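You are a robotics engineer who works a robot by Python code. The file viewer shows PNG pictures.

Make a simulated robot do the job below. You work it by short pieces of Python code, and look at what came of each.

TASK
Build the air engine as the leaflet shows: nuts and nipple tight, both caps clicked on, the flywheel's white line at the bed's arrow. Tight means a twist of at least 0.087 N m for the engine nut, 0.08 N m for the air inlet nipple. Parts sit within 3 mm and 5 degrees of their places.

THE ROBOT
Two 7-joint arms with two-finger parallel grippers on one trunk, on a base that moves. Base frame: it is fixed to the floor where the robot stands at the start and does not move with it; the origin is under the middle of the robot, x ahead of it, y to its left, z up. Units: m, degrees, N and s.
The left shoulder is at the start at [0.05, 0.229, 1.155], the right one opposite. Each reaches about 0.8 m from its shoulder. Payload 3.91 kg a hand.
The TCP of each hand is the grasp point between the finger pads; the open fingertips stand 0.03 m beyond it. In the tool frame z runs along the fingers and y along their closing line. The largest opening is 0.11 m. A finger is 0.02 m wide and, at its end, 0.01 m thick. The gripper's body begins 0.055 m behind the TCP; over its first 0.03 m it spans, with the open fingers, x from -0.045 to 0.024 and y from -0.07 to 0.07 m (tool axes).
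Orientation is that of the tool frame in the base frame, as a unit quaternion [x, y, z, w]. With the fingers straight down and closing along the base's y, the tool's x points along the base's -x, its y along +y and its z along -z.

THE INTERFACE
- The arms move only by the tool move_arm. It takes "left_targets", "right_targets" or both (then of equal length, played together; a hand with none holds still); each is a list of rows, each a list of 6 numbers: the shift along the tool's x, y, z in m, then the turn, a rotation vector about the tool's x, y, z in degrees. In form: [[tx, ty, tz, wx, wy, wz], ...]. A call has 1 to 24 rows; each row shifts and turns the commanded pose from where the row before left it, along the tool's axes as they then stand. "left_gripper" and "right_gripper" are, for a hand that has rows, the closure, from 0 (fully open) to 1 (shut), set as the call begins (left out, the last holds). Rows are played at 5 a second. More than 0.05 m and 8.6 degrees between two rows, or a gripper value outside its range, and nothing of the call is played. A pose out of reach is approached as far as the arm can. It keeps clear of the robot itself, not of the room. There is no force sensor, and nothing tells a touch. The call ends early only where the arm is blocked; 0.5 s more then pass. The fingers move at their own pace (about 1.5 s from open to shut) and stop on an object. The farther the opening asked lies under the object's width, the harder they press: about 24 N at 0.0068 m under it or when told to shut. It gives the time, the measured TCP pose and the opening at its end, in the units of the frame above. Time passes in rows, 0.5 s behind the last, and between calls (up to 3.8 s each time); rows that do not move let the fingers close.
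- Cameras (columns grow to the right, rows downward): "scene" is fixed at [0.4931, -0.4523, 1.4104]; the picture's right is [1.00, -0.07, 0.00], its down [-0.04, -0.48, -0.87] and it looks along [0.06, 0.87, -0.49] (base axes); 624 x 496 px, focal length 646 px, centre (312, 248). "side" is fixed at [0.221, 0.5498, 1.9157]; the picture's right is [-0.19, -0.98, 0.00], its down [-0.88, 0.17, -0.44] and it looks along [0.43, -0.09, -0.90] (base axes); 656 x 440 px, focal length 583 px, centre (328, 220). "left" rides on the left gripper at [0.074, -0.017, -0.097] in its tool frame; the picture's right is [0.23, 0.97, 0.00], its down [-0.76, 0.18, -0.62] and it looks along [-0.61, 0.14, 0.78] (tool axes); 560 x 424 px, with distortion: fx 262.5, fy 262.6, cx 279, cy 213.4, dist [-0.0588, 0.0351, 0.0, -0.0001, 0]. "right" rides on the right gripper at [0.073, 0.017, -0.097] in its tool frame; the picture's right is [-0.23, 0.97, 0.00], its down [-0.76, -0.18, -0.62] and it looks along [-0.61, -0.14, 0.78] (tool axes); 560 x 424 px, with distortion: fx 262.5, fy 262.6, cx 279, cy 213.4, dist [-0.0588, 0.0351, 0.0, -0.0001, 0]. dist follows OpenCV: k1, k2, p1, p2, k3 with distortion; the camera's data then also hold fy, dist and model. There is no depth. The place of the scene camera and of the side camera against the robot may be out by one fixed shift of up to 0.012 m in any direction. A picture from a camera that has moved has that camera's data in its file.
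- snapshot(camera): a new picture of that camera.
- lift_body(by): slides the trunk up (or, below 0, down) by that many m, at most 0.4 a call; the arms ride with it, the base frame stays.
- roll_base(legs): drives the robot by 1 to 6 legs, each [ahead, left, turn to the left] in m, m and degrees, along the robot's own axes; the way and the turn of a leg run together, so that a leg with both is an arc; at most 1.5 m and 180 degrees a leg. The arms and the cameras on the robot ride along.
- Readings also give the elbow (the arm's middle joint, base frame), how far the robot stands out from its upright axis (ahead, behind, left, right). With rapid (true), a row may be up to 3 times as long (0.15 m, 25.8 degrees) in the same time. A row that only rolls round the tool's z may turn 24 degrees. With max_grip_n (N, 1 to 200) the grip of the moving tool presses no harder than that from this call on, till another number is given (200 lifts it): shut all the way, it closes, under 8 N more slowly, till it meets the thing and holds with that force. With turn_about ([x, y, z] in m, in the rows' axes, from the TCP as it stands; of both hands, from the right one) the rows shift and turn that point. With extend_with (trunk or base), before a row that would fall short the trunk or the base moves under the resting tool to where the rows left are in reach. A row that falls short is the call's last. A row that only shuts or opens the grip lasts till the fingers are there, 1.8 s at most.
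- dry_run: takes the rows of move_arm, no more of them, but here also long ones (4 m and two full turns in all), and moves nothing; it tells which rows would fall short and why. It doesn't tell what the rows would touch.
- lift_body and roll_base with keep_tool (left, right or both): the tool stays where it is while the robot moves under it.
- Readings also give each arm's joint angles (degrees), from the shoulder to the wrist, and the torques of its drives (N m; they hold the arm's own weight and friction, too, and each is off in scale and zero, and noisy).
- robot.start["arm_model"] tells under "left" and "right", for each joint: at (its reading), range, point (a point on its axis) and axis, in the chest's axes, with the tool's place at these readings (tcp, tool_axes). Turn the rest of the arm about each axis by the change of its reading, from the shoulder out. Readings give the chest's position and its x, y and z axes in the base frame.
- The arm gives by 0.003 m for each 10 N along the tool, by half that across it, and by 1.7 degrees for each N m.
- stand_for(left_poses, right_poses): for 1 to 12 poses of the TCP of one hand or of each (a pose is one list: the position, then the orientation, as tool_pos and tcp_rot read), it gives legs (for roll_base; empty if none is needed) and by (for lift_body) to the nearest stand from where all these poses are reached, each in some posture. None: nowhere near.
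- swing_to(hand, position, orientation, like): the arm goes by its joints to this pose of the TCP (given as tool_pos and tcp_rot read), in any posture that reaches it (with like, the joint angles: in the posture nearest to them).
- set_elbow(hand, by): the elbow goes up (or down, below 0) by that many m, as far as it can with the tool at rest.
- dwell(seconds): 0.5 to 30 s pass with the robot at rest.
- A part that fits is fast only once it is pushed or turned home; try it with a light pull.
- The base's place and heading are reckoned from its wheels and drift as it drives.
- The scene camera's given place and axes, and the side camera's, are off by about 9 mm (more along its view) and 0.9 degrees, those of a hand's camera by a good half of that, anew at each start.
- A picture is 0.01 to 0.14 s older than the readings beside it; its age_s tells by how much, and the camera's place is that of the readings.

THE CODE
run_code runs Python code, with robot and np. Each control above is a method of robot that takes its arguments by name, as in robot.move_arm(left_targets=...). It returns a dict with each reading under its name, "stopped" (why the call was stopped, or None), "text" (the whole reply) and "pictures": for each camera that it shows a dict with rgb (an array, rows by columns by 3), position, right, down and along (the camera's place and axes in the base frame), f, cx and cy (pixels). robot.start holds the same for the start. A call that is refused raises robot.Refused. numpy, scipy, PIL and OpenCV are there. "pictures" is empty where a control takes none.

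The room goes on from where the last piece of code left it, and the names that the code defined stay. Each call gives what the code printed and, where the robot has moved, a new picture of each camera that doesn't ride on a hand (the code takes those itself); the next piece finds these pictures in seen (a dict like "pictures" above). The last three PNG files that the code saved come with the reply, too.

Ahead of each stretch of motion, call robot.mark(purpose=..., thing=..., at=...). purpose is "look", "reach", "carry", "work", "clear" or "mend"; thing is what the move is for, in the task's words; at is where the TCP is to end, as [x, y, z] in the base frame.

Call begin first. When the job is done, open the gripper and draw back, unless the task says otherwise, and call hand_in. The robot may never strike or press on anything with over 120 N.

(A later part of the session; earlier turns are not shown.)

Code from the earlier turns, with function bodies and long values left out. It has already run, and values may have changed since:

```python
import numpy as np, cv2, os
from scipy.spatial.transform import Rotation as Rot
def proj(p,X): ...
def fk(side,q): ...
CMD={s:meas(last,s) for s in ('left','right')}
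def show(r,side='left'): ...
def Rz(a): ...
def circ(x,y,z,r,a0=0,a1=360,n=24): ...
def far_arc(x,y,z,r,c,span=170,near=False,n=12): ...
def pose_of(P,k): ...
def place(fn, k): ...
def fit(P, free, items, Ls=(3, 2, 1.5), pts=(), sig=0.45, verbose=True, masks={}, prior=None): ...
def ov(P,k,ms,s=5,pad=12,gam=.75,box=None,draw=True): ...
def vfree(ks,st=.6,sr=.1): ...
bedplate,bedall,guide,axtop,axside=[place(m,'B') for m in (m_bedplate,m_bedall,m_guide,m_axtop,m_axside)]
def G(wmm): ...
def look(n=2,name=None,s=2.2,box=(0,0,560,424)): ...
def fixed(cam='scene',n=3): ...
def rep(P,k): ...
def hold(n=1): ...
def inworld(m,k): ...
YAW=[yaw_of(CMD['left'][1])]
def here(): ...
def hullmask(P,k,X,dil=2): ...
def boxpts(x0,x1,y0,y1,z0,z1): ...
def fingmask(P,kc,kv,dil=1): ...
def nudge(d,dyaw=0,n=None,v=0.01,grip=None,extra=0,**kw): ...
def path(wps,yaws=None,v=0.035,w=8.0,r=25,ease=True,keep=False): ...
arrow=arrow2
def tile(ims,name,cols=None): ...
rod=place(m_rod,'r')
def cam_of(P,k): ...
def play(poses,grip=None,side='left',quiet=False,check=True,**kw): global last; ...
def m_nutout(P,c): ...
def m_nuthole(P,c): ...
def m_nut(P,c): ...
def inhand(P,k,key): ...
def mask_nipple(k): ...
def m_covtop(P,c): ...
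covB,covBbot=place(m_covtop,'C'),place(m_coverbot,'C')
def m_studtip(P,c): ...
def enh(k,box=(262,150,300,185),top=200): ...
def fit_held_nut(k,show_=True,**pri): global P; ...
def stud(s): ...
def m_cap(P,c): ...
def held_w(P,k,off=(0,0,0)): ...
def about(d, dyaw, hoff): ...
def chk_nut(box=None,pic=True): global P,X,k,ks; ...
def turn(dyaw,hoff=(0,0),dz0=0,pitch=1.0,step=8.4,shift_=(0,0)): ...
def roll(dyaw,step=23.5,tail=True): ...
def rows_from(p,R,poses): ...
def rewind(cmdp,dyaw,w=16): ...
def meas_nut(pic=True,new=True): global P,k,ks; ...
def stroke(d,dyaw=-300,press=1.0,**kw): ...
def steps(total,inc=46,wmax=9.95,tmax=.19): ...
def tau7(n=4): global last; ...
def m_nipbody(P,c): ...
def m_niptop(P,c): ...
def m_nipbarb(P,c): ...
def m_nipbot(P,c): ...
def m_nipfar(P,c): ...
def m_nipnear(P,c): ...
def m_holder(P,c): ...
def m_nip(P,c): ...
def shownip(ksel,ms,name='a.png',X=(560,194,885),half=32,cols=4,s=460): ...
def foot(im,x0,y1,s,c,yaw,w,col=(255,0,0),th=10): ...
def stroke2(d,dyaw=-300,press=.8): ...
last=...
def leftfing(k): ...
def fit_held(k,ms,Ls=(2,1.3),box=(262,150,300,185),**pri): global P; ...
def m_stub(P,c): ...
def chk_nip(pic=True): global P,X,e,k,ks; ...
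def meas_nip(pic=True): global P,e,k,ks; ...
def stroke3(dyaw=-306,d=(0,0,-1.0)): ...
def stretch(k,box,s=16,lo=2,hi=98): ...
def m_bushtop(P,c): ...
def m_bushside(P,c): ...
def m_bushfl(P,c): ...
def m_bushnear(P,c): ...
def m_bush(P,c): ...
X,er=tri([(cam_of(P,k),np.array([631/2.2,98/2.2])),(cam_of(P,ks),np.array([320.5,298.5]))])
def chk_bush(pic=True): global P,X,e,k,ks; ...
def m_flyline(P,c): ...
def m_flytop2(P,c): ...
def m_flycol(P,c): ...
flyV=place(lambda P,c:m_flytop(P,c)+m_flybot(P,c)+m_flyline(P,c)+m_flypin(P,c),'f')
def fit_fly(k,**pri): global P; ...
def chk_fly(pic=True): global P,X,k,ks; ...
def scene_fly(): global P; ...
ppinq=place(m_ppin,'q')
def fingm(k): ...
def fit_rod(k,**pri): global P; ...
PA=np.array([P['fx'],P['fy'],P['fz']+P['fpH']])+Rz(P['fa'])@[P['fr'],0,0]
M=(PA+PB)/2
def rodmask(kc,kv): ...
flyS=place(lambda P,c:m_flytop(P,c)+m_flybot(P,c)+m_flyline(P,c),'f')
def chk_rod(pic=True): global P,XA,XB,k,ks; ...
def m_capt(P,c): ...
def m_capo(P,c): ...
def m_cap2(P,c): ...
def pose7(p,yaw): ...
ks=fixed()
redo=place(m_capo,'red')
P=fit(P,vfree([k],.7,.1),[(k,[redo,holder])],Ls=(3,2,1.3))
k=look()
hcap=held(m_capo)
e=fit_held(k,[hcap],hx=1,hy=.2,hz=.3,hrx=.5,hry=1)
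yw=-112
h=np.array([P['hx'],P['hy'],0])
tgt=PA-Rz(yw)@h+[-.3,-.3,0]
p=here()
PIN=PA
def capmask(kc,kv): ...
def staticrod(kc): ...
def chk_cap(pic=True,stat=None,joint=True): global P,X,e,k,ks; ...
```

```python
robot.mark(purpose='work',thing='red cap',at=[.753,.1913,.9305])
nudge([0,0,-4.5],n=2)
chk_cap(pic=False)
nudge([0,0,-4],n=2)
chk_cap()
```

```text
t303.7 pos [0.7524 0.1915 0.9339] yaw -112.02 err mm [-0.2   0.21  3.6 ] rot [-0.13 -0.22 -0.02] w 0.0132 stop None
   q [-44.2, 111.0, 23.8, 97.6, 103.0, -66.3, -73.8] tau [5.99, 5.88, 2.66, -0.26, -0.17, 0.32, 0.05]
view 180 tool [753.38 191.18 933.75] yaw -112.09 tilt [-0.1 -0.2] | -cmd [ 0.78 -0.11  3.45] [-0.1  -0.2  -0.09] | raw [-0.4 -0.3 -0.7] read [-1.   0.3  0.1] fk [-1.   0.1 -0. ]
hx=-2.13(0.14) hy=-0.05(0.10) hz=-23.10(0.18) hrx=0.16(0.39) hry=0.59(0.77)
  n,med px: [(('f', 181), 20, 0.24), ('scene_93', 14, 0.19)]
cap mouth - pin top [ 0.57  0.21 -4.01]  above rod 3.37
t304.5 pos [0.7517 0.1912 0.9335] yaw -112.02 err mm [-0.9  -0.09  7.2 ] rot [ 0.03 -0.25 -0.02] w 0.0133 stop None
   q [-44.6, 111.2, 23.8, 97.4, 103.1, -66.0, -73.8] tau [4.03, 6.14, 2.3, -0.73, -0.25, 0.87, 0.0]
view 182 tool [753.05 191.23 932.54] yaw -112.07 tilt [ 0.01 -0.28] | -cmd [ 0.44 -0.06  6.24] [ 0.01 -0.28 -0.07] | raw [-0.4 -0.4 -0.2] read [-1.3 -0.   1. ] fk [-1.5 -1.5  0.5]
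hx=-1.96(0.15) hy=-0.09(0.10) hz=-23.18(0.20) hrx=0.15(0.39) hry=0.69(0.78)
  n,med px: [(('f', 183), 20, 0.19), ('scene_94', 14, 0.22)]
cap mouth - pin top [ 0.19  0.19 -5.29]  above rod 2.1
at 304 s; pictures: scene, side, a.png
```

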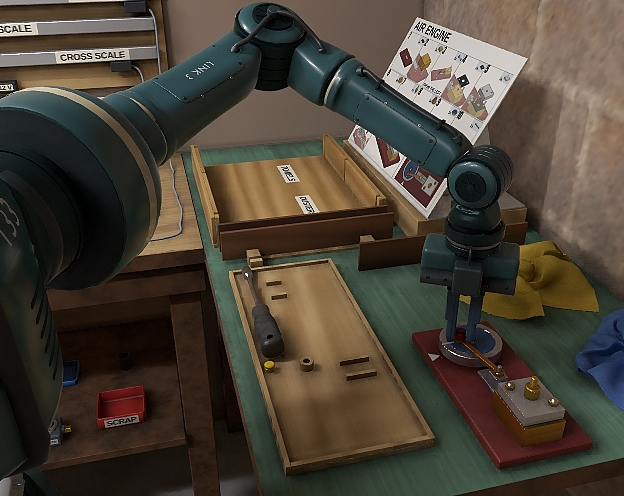

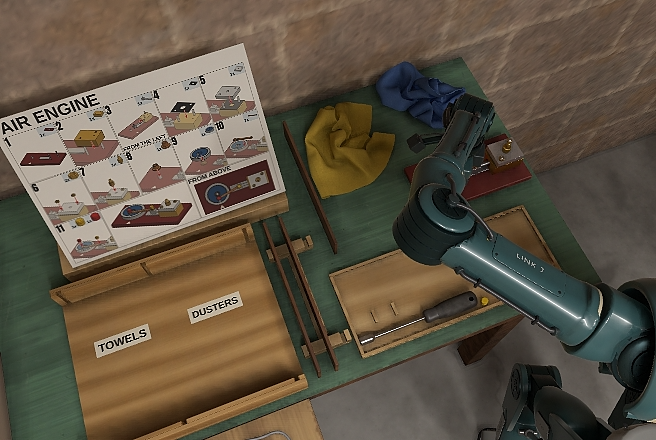

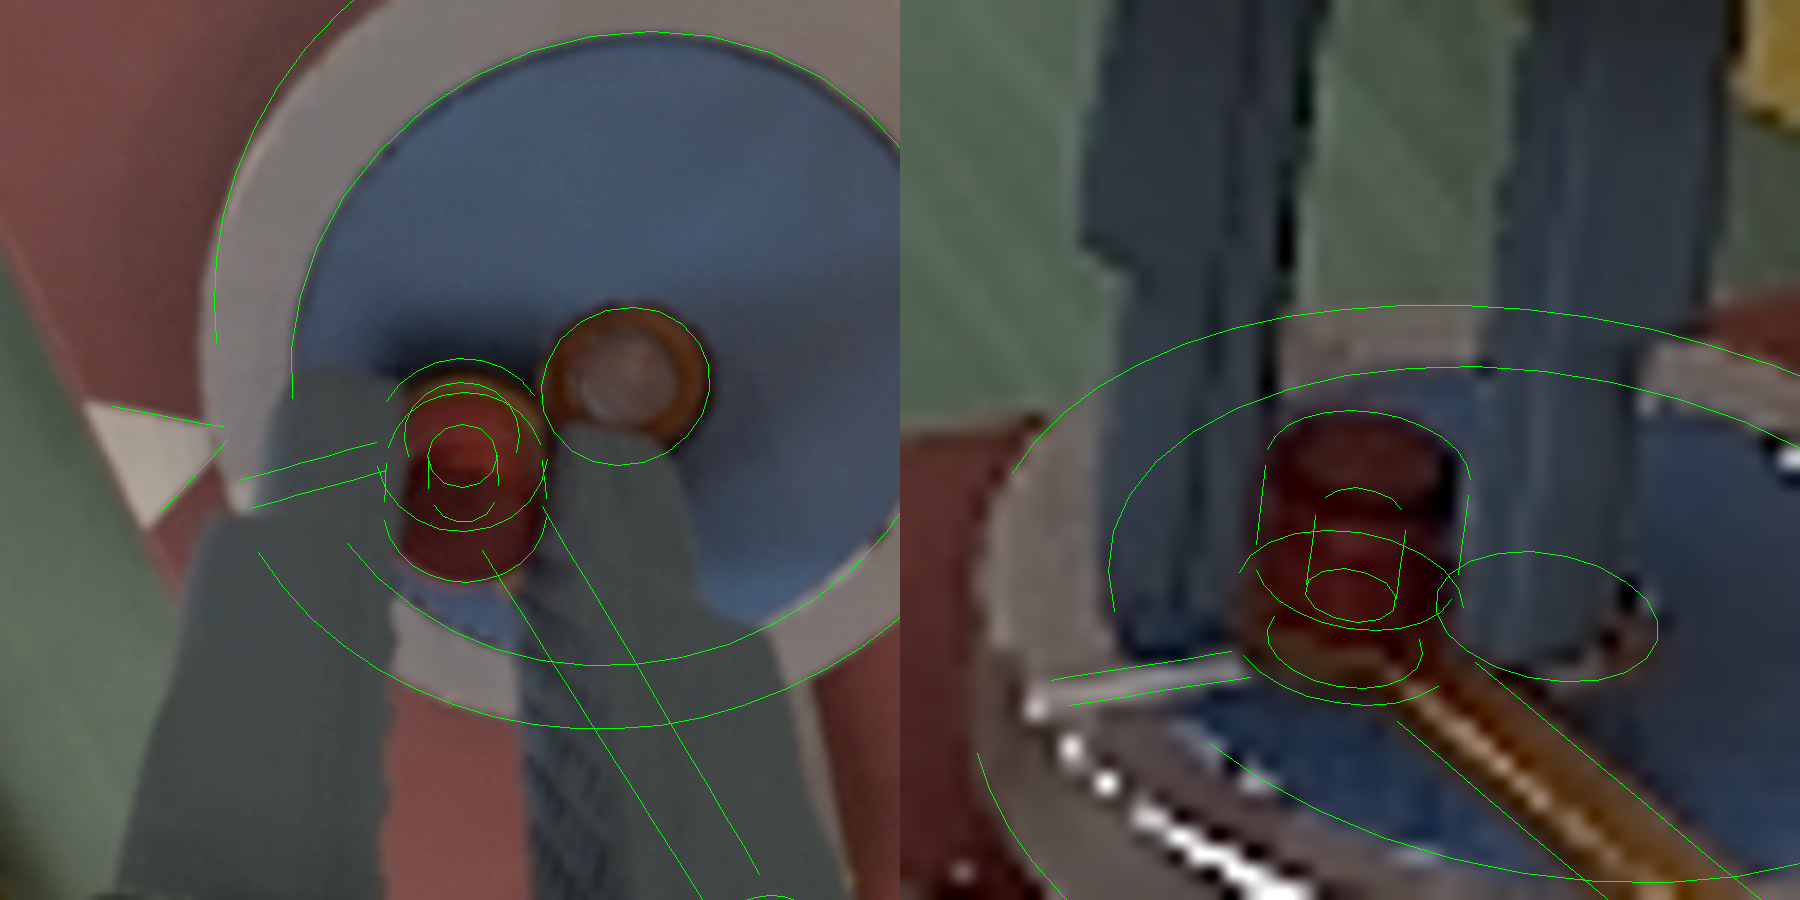

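```python
def jac(r):
    q=np.array(r['left_joint angles'],float); Cc=np.array(r['chest axes']).T; p0,R0,_=fk('left',q); J=[]
    for i in range(7):
        d=q.copy(); d[i]+=.01; p,R,_=fk('left',d); J.append(np.r_[Cc@(p-p0),Cc@Rot.from_matrix(R@R0.T).as_rotvec()]/np.radians(.01))
    return np.array(J)
def force(t0,r=None,off=-.033):
    r=r or last; J=jac(r); Jv=J[:,:3]+np.cross(J[:,3:],[0,0,off]); dt=np.array(r['left_joint torques'])-t0
    w=1/np.array([.5,.5,.35,.35,.1,.1,.05]); f=np.linalg.lstsq(Jv*w[:,None],dt*w,rcond=None)[0]; print('force on the world',np.round(f,1),'resid',np.round(dt-Jv@f,2)); return f
T0=np.array([8.9,7.7,5.27,-1.08,-.08,.03,-.02]); force(T0)
```

```text
force on the world [  3.6  -1.7 -15.2] resid [-0.34  0.23  0.12 -0.15  0.01 -0.01  0.02]
at 304 s; pictures: none, as the robot has not moved
```

```python
nudge([0,0,-5],n=2); force(T0)
chk_cap()
```

```text
t305.1 pos [0.7518 0.1895 0.9302] yaw -112.02 err mm [-0.8  -1.79  8.9 ] rot [ 0.03 -0.25 -0.02] w 0.0133 stop None
   q [-45.2, 111.4, 23.8, 97.4, 102.9, -65.5, -73.7] tau [3.13, 5.63, 1.97, 0.2, 0.07, 0.56, -0.1]
force on the world [  1.5  -2.1 -15.9] resid [-0.5   0.01  0.32  0.01 -0.02 -0.02 -0.08]
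view 184 tool [753.03 190.98 929.41] yaw -112.05 tilt [ 0.18 -0.24] | -cmd [ 0.43 -0.31  8.11] [ 0.18 -0.24 -0.05] | raw [-1.1 -1.2  1. ] read [-1.2 -1.5  0.8] fk [-1.6 -1.4  0.2]
hx=-2.22(0.16) hy=-0.15(0.12) hz=-22.75(0.27) hrx=0.14(0.39) hry=0.79(0.78)
  n,med px: [(('f', 185), 17, 0.31), ('scene_95', 10, 0.31)]
cap mouth - pin top [ 0.19  0.33 -7.99]  above rod -0.61
at 305 s; pictures: scene, side, a.png
```

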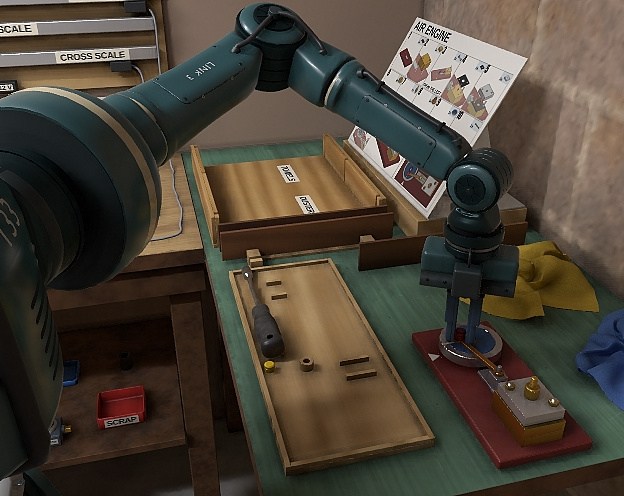

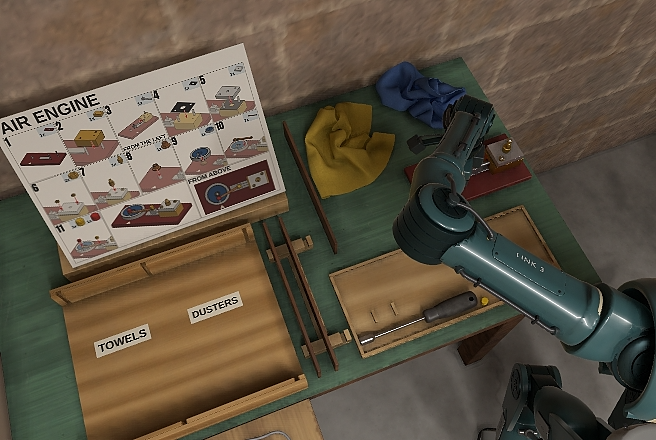

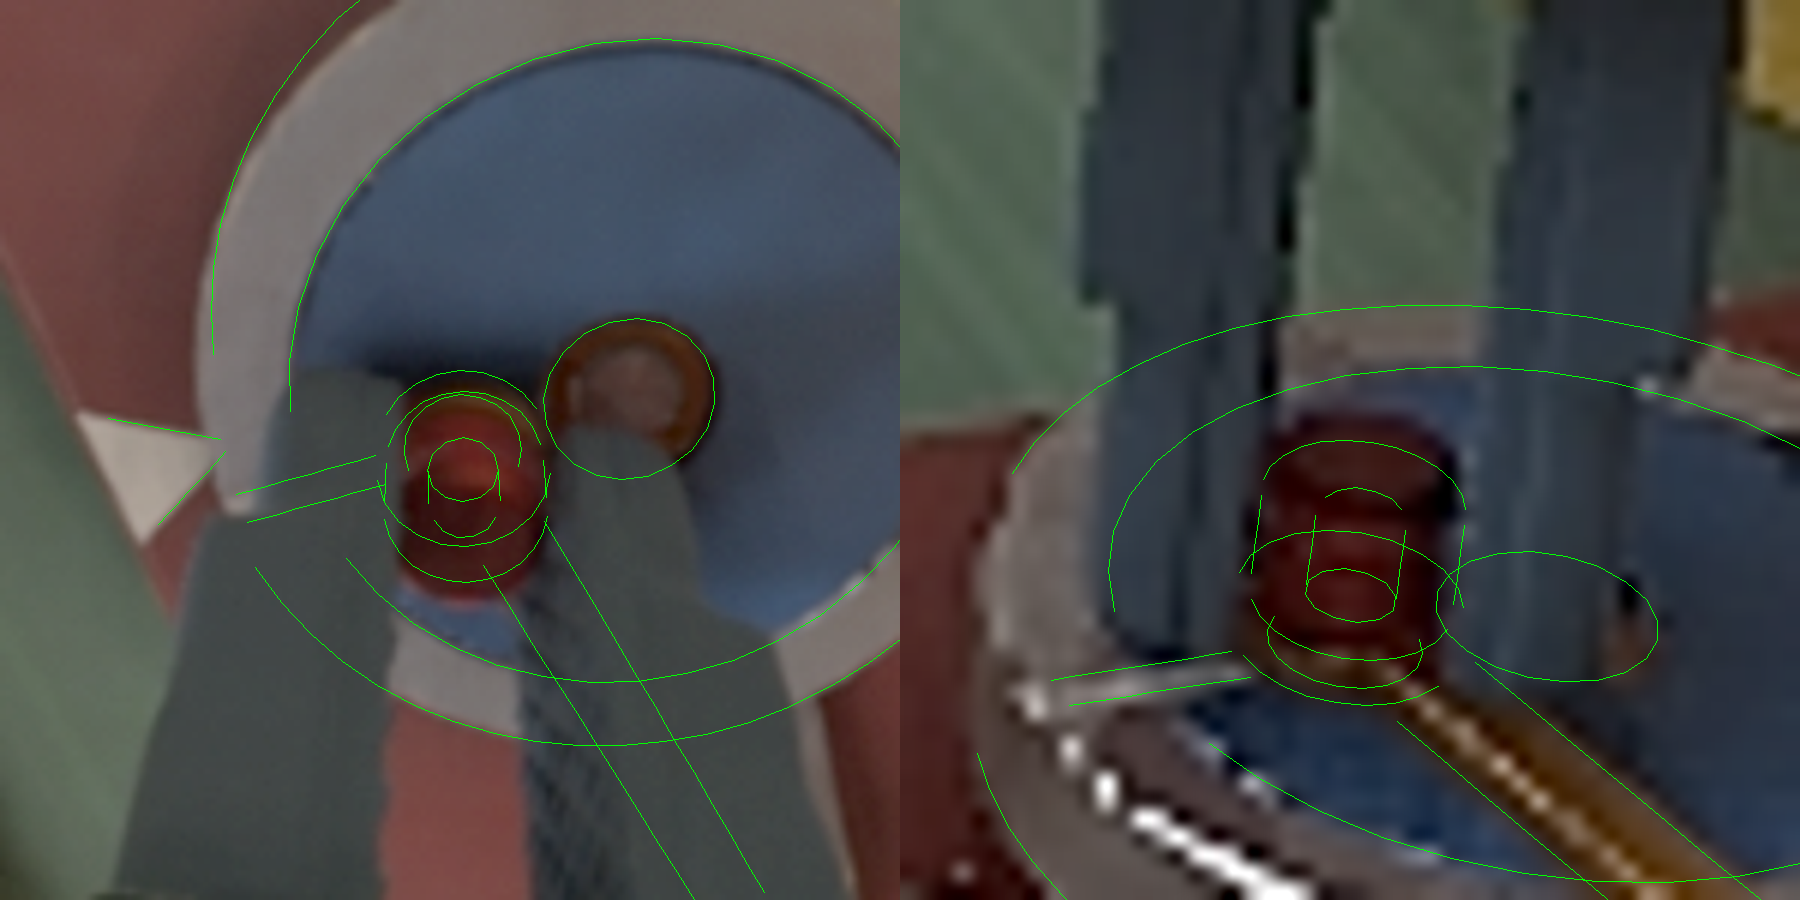

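```python
P.update(redx=PA[0],redy=PA[1])
captop=place(lambda P,c:[far_arc(0,0,-.6,P['kR'],c,110,n=12)],'red')
for q,kk_,z in zip(['scene_92','scene_93','scene_94','scene_95'],[178,180,182,184],[910.9,910.6,909.4,909.4]):
    Q=fit(dict(P,redz=z,redx=PA[0]-.2),dict(redz=2),[(q,[captop])],Ls=(2,1.3),verbose=False)
    e=enh(kk_); Q2=fit(dict(P,redz=z,redx=PA[0]+.2,redy=PA[1]+.2),dict(redz=2),[(e,[redo])],Ls=(2,1.3),masks={e:leftfing(kk_)},verbose=False)
    print(q,'scene z %.2f  hand z %.2f'%(Q['redz'],Q2['redz']))
u,v=np.int32(proj(cam_of(P,ks),PIN*1e-3))
tile([ov(P,q,[captop],s=19,box=(u-12,v-14,u+12,v+16),gam=.5,draw=False) for q in ['scene_92','scene_93','scene_94','scene_95']],'a.png')
```

```text
scene_92 scene z 911.21  hand z 910.88
scene_93 scene z 911.14  hand z 910.34
scene_94 scene z 909.66  hand z 909.47
scene_95 scene z 909.64  hand z 909.62
at 305 s; pictures: a.png
```

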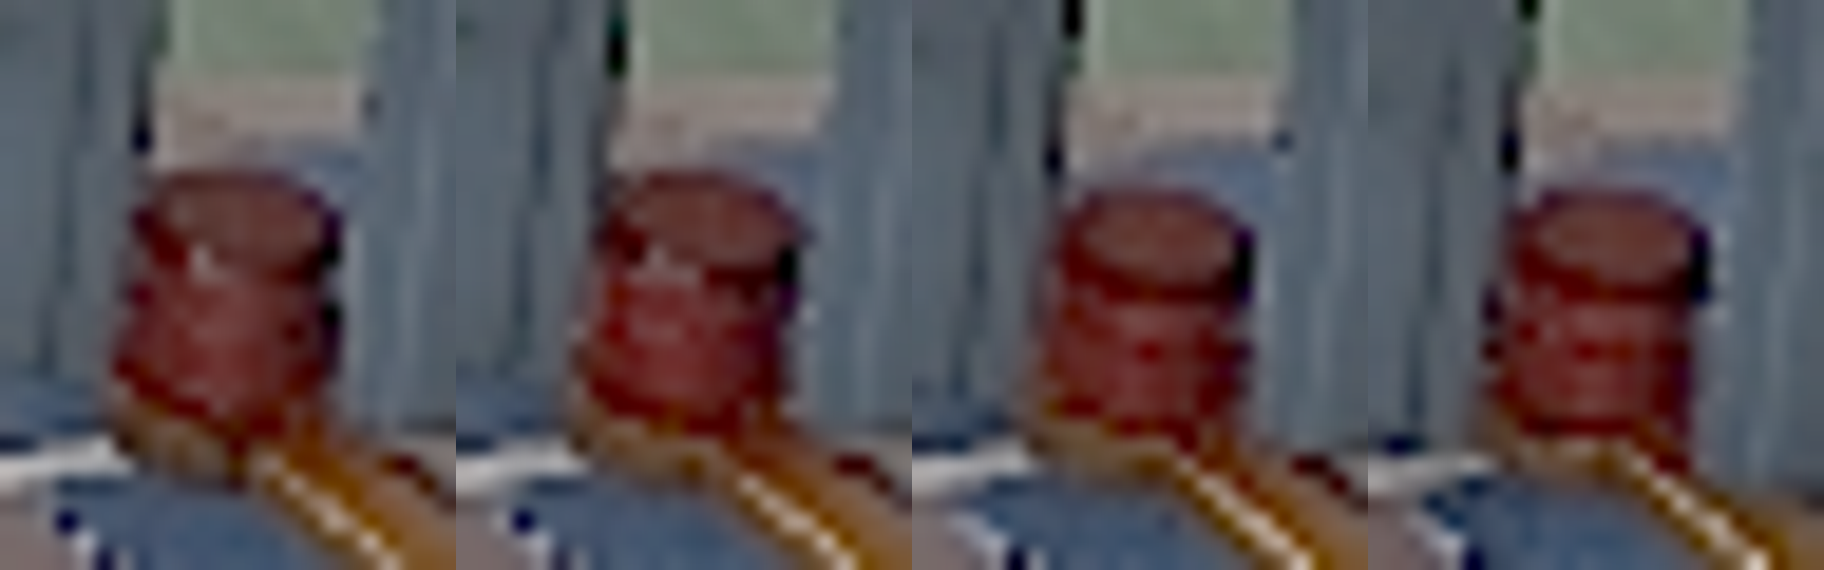

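```python
def capz(kk_,q,z,key='red',pin=None):
    pin=PIN if pin is None else pin
    top=place(lambda P,c:[far_arc(0,0,-.6,P['kR'],c,110,n=12)],key)
    Q=fit(dict(P,**{key+'z':z,key+'x':pin[0]-.2,key+'y':pin[1]}),{key+'z':2},[(q,[top])],Ls=(2,1.3),verbose=False)
    print('cap top by the scene camera %.2f'%Q[key+'z']); return Q[key+'z']
nudge([0,.3,932.6-here()[2]],n=4); force(T0)
P['hz']=-19.9
chk_cap(); capz(k,ks,909.6)
Q=fit(P,dict(fz=1.5,fa=2,frx=1,fry=1),[(ks,[flyS])],Ls=(2,1.3),masks={ks:fingmask(P,ks,k,1)})
```

```text
t306.1 pos [0.753  0.1912 0.9296] yaw -112.02 err mm [ 0.4  -0.39 -3.  ] rot [-0.1   0.35 -0.02] w 0.0132 stop None
   q [-44.7, 111.3, 23.7, 97.3, 103.4, -66.2, -74.1] tau [10.78, 8.67, 6.74, -1.22, 0.0, -0.51, 0.07]
force on the world [-2.1  1.1  7.5] resid [-0.23  0.17  0.12  0.07 -0.02 -0.01  0.09]
view 190 tool [753.5  191.59 929.62] yaw -112.05 tilt [-0.06  0.23] | -cmd [ 0.9   0.   -2.98] [-0.06  0.23 -0.05] | raw [-1.  0.  0.] read [-0.5 -0.4 -0. ] fk [-0.1 -0.2  1.5]
hx=-2.02(0.15) hy=-0.24(0.09) hz=-19.70(0.20) hrx=0.05(0.39) hry=0.87(0.77)
  n,med px: [(('f', 191), 20, 0.19), ('scene_96', 13, 0.37)]
cap mouth - pin top [ 0.24  0.67 -4.74]  above rod 2.64
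cap top by the scene camera 910.81
fz=893.13(0.14) fa=-173.11(0.70) frx=0.28(0.36) fry=0.57(0.36)
  n,med px: [('scene_96', 81, 0.15)]
at 306 s; pictures: scene, side, a.png
```

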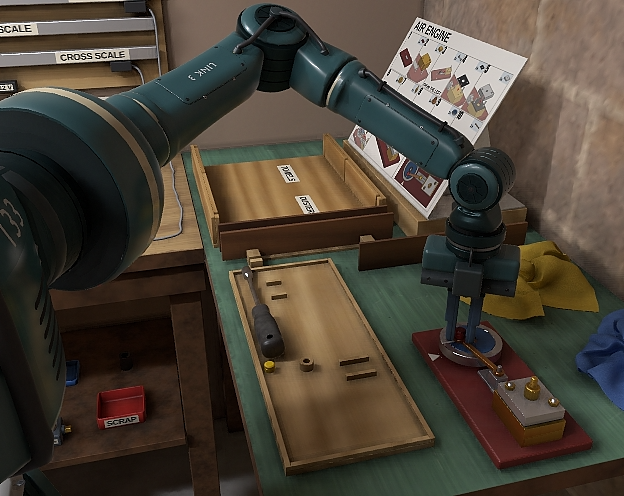

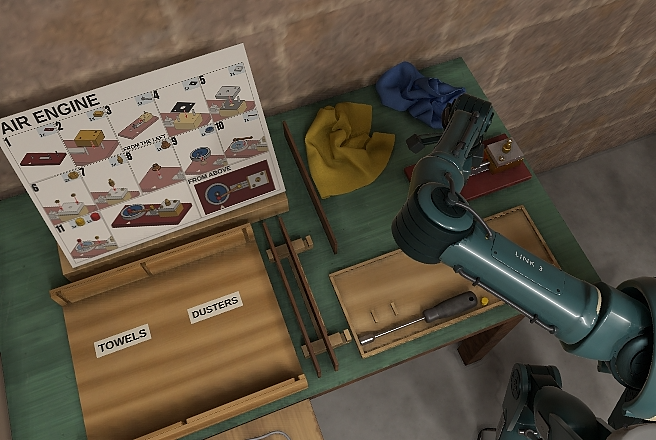

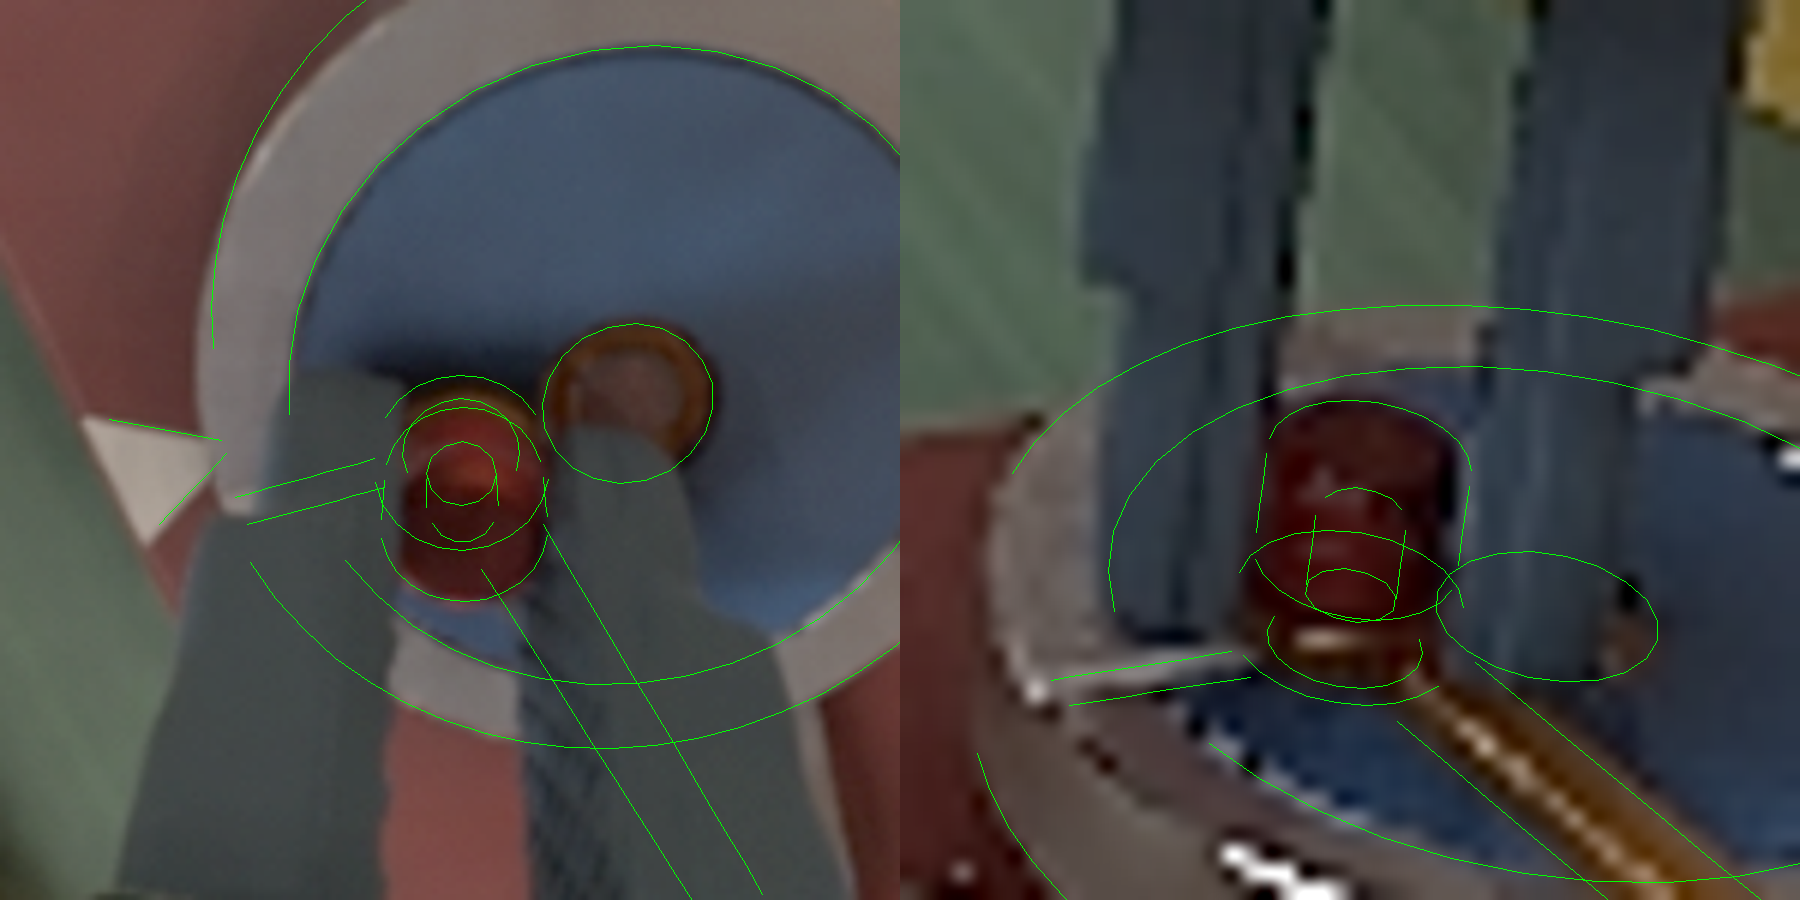

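```python
nudge([0,0,-2.2],n=1,quiet=True)
play(hold(1),grip=G(20),quiet=True)
nudge([.7,1.5,944-here()[2]],n=2,quiet=True)
play(hold(1),grip=1.0)
T1=np.array(last['left_joint torques'])
k=look(); ks=fixed(); P=fit(P,vfree([k],.6,.08),[(k,[flyS,bedplate,arrow])],Ls=(3,2,1.3),masks={k:staticrod(k)},verbose=False); rep(P,k)
capz(k,ks,910); P.update(redz=910)
u,v=np.int32(proj(cam_of(P,ks),PIN*1e-3))
tile([ov(P,k,[flyV,arrow,rod],s=6,box=(205,80,355,230),gam=.65),ov(P,ks,[flyV,redo,rod],s=18,box=(u-25,v-27,u+25,v+23),gam=.6)],'a.png')
```

```text
t308.5 pos [0.7525 0.1924 0.9424] yaw -111.86 err mm [-0.8  -0.69 -1.6 ] rot [-0.    0.41  0.14] w 0.0 stop None
   q [-42.5, 110.8, 23.8, 97.4, 103.7, -68.4, -74.4] tau [8.32, 8.08, 5.23, -1.39, -0.06, 0.06, -0.02]
view 192 tool [753.82 193.1  943.08] yaw -112.03 tilt [0.03 0.32] | -cmd [ 0.52  0.01 -0.92] [ 0.03  0.32 -0.03] | raw [ 1.1  0.2 -0.9] read [-1.3 -0.7 -0.7] fk [-0.3  0.6  1. ]
cap top by the scene camera 910.78
at 309 s; pictures: scene, side, a.png
```

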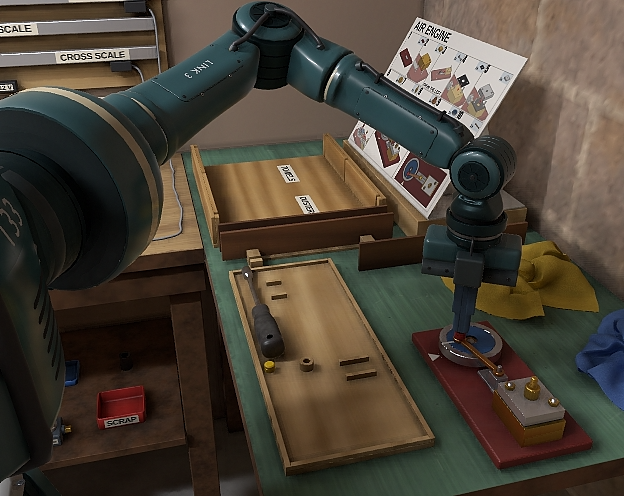

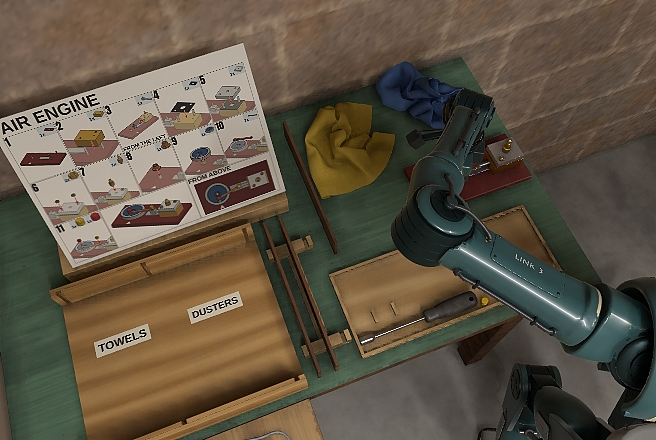

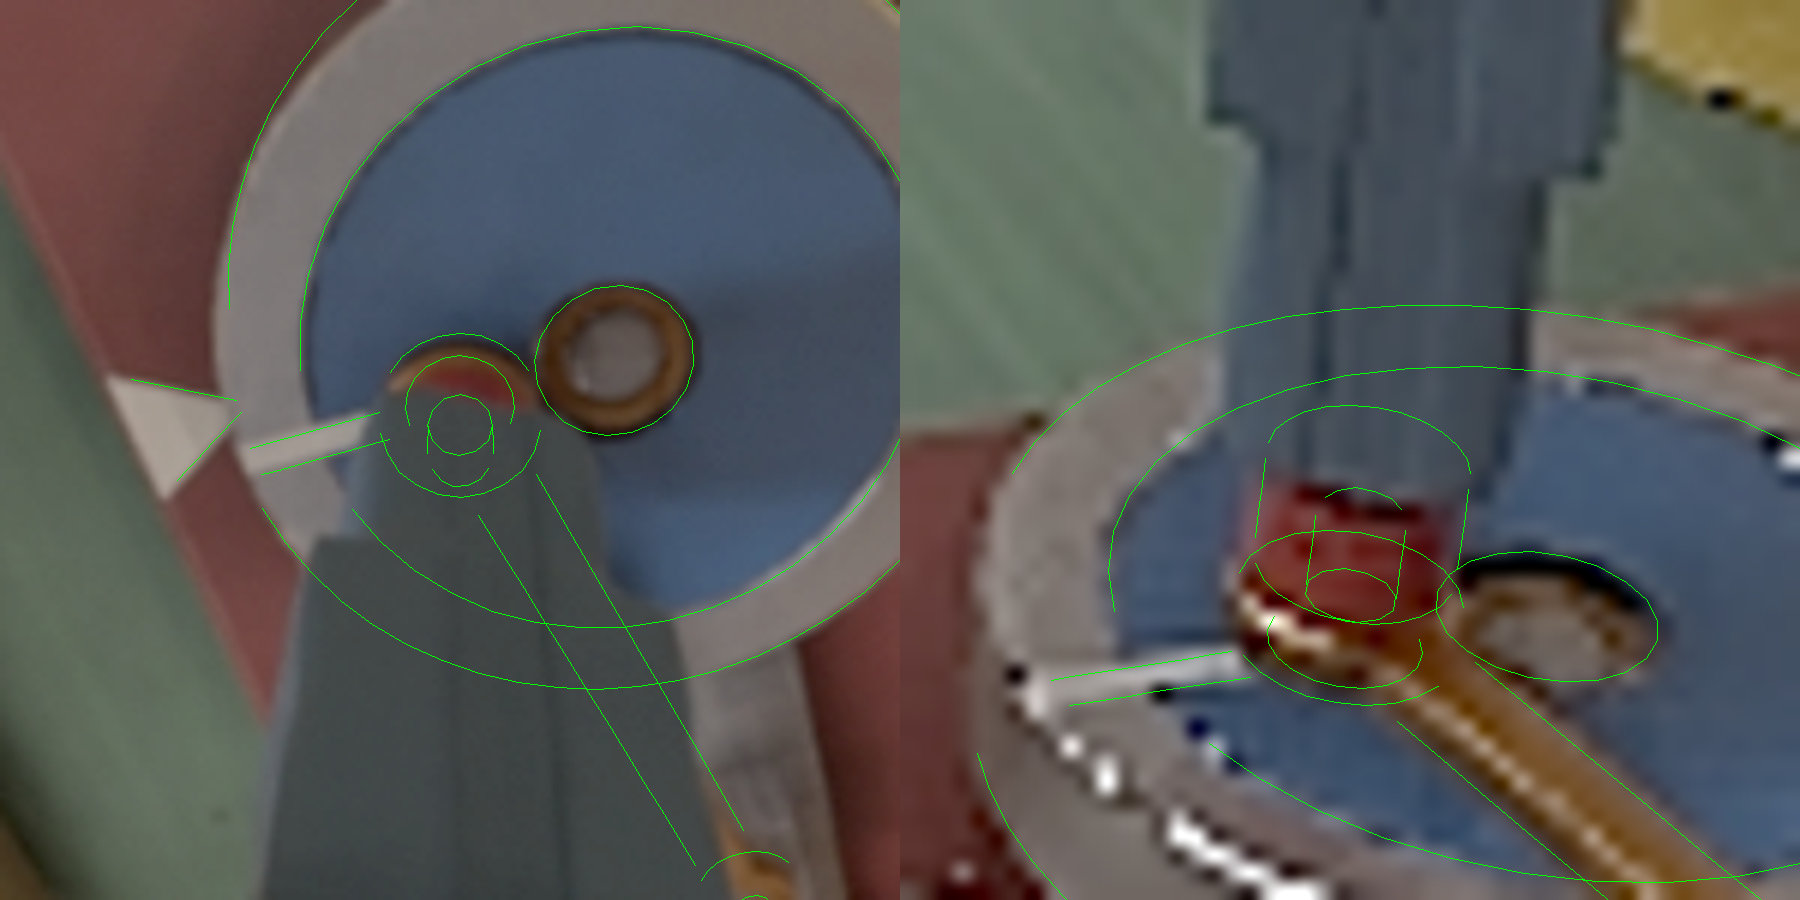

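```python
def tipz(stat=None):
    global P,k,ks
    k=look(); ks=fixed(); P=fit(P,vfree([k],.6,.08),[(k,stat or [flyS,bedplate,arrow])],Ls=(3,2,1.3),masks={k:staticrod(k)},verbose=False); t,R=rep(P,k); print('   tips at %.2f'%(t[2]-30)); return k,ks
nudge([0,0,-7],n=2); force(T1,off=-.03); a=tipz()
nudge([0,0,-12],n=4); force(T1,off=-.03); b=tipz()
tile([ov(P,q[1],[flyV,redo,rod],s=18,box=(u-25,v-27,u+25,v+23),gam=.6) for q in(a,b)],'a.png')
```

```text
t309.1 pos [0.7526 0.192  0.9414] yaw -112.02 err mm [-0.7  -1.09  4.4 ] rot [ 0.    0.   -0.02] w 0.0 stop None
   q [-43.0, 111.0, 23.8, 97.3, 103.6, -67.9, -74.4] tau [6.03, 6.23, 3.41, -1.3, -0.21, 0.39, -0.03]
force on the world [ 1.7 -0.2 -8. ] resid [ 0.22 -0.76  0.05 -0.1   0.02  0.   -0.01]
view 193 tool [753.74 192.99 941.17] yaw -112.10 tilt [0.07 0.17] | -cmd [ 0.44 -0.09  4.17] [ 0.07  0.17 -0.1 ] | raw [-1.3 -0.4 -0.5] read [-1.1 -1.   0.2] fk [-0.8  0.1  1.5]
   tips at 911.17
t310.3 pos [0.7523 0.192  0.9412] yaw -111.92 err mm [-1.   -1.09 16.2 ] rot [ 0.22 -0.13  0.08] w 0.0 stop None
   q [-43.8, 111.5, 23.9, 97.0, 103.5, -67.3, -74.3] tau [-1.54, 4.02, -0.75, 0.74, 0.0, 2.02, -0.02]
force on the world [  6.9  -5.7 -32.1] resid [-0.16 -0.31  0.23  0.17 -0.03 -0.01 -0.  ]
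view 194 tool [753.47 192.53 940.83] yaw -112.14 tilt [ 0.33 -0.14] | -cmd [ 0.16 -0.56 15.83] [ 0.33 -0.14 -0.14] | raw [-0.  -0.4  0.2] read [-1.2 -0.5  0.4] fk [-1.1 -0.9  0.7]
   tips at 910.83
at 310 s; pictures: scene, side, a.png
```

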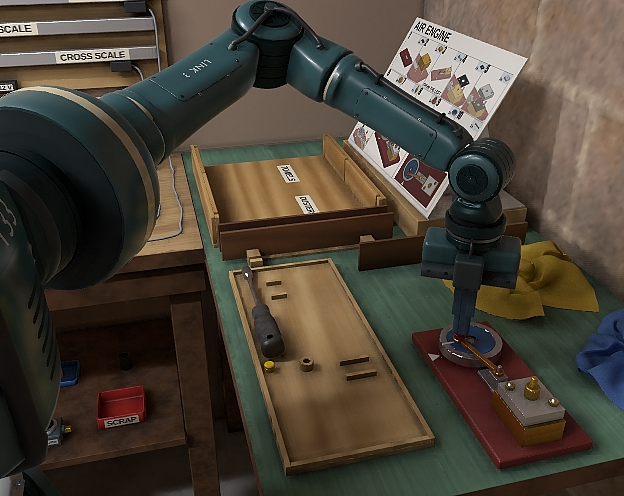

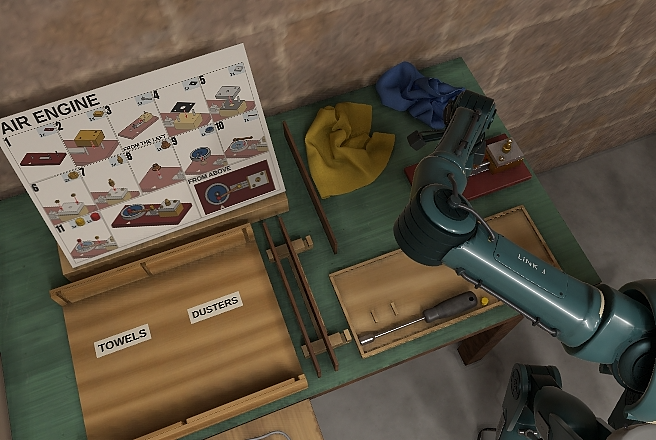

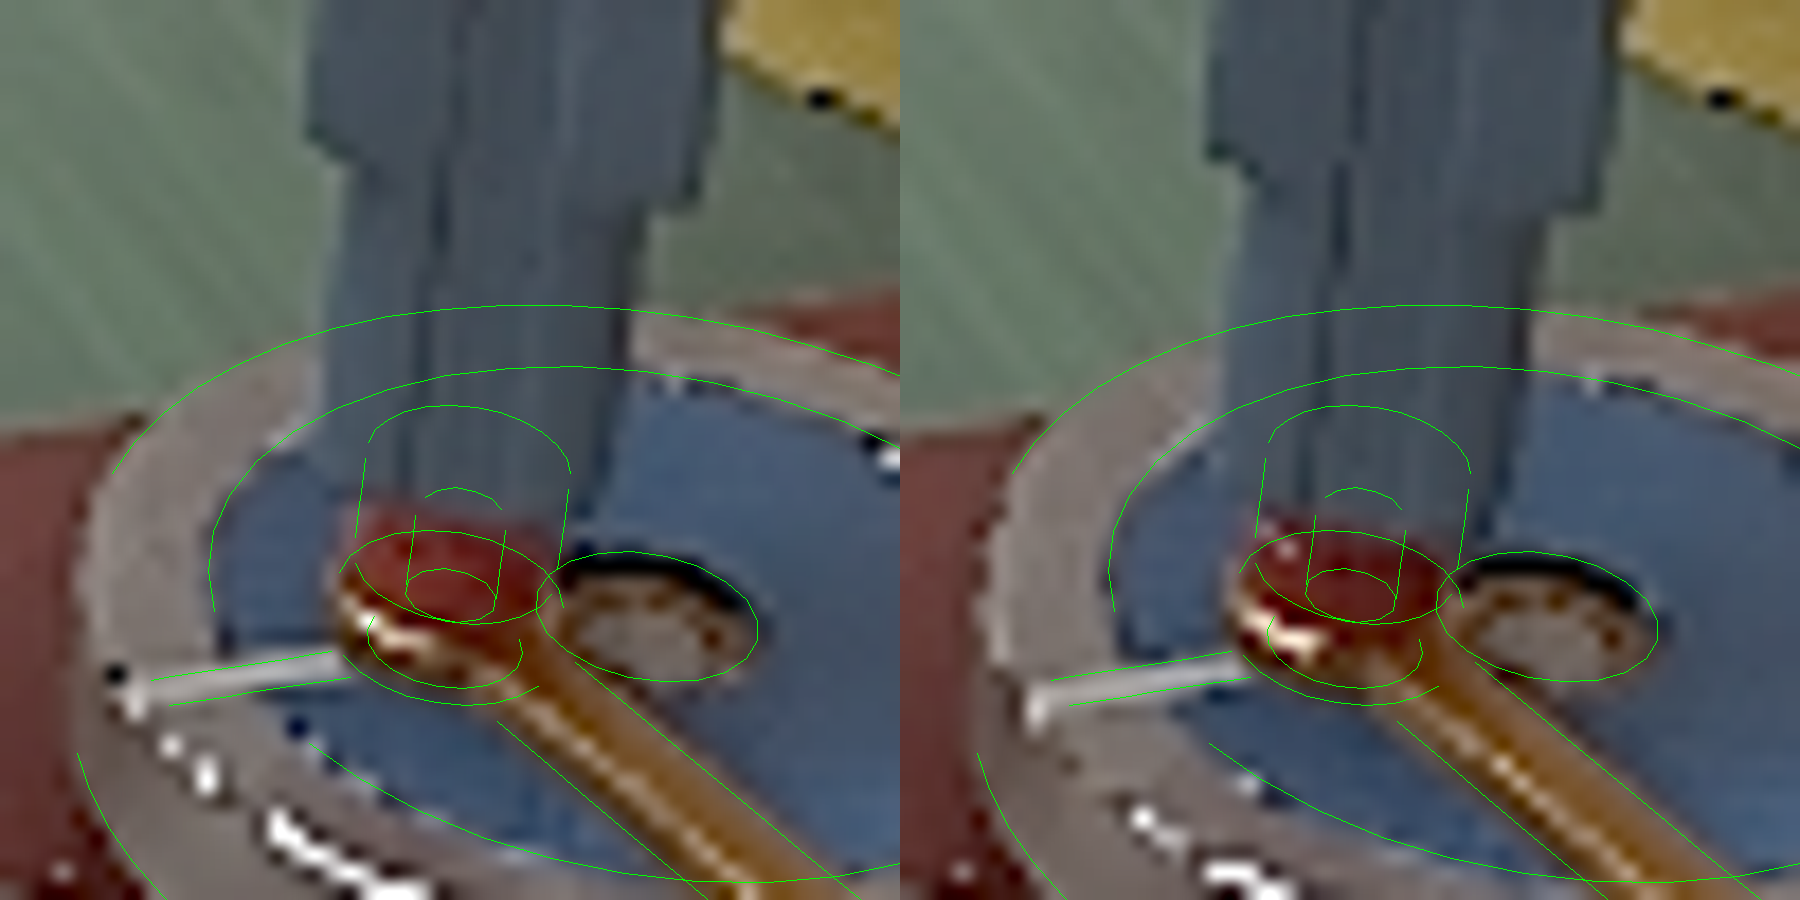

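```python
robot.mark(purpose='clear',thing='red cap',at=[.7535,.193,1.025])
zc=last['chest position'][2]
last=robot.lift_body(by=.1); show(last,'left'); print(last['chest position'],zc)
dz=last['chest position'][2]-zc
p,R=CMD['left']; CMD['left']=(p+[0,0,.1],R); print(here())
k=look(name='b.png'); ks=fixed(); P=fit(P,vfree([k],1,.1),[(k,[flyS,bedplate,arrow,covB])],Ls=(4,2,1.3),masks={k:staticrod(k)},verbose=False); rep(P,k)
capz(k,ks,910)
Q=fit(P,dict(fz=1,fa=2,frx=.5,fry=.5),[(ks,[flyS]),(k,[flyS])],Ls=(2,1.3),masks={k:staticrod(k),ks:staticrod(ks)})
u,v=np.int32(proj(cam_of(P,ks),(M+[0,0,0])*1e-3))
tile([ov(P,ks,[flyV,redo,rod,arrow],s=9,box=(u-52,v-46,u+48,v+50),gam=.6,draw=False)],'a.png')
sv=YAW[0]; c0=CMD['left']; tgt=np.array([P['yelx'],P['yely'],0])+Rz(-80)@[2.5,0,0]+[.5,.8,0]
ps=path([[600,190,965],[tgt[0]+6,tgt[1],935],[tgt[0],tgt[1],925],[tgt[0],tgt[1],912]],-80,r=15); print(len(ps),robot.dry_run(left_targets=rows_from(*c0,ps))['text'])
CMD['left']=ps[-1]; ps2=path([[tgt[0],tgt[1],902],[tgt[0],tgt[1],922],[600,175,950],[781,123,960],[781,123,922]],-112,r=15,v=.05); CMD['left']=c0; YAW[0]=sv
print(len(ps2),robot.dry_run(left_targets=rows_from(*c0,ps[::-1][::2][::-1]+ps2))['text'])
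```

```text
t312.1 pos [0.7531 0.1937 1.0243] yaw -112.02 err mm [-0.2   0.61 99.3 ] rot [ 0.13  0.22 -0.02] w 0.0 stop None
   q [-45.9, 111.1, 24.2, 96.8, 103.1, -65.7, -74.4] tau [9.17, 6.79, 5.51, -0.71, -0.02, -0.03, -0.06]
[0.2006, -0.0808, 1.265] 1.1672
[ 753.3044  193.0883 1025.    ]
view 195 tool [ 753.79  194.18 1023.86] yaw -111.98 tilt [0.05 0.32] | -cmd [ 0.49  1.09 -1.14] [0.05 0.32 0.02] | raw [ 0.8 -0.5  0.6] read [-0.7 -0.5  0.4] fk [-0.2 -0.6  0.2]
cap top by the scene camera 910.15
fz=893.06(0.09) fa=-171.99(0.16) frx=0.13(0.23) fry=0.03(0.20)
  n,med px: [('scene_100', 104, 0.22), (195, 104, 0.24)]
10 every row is in reach
9 every row is in reach
at 312 s; pictures: scene, side, b.png, a.png
```

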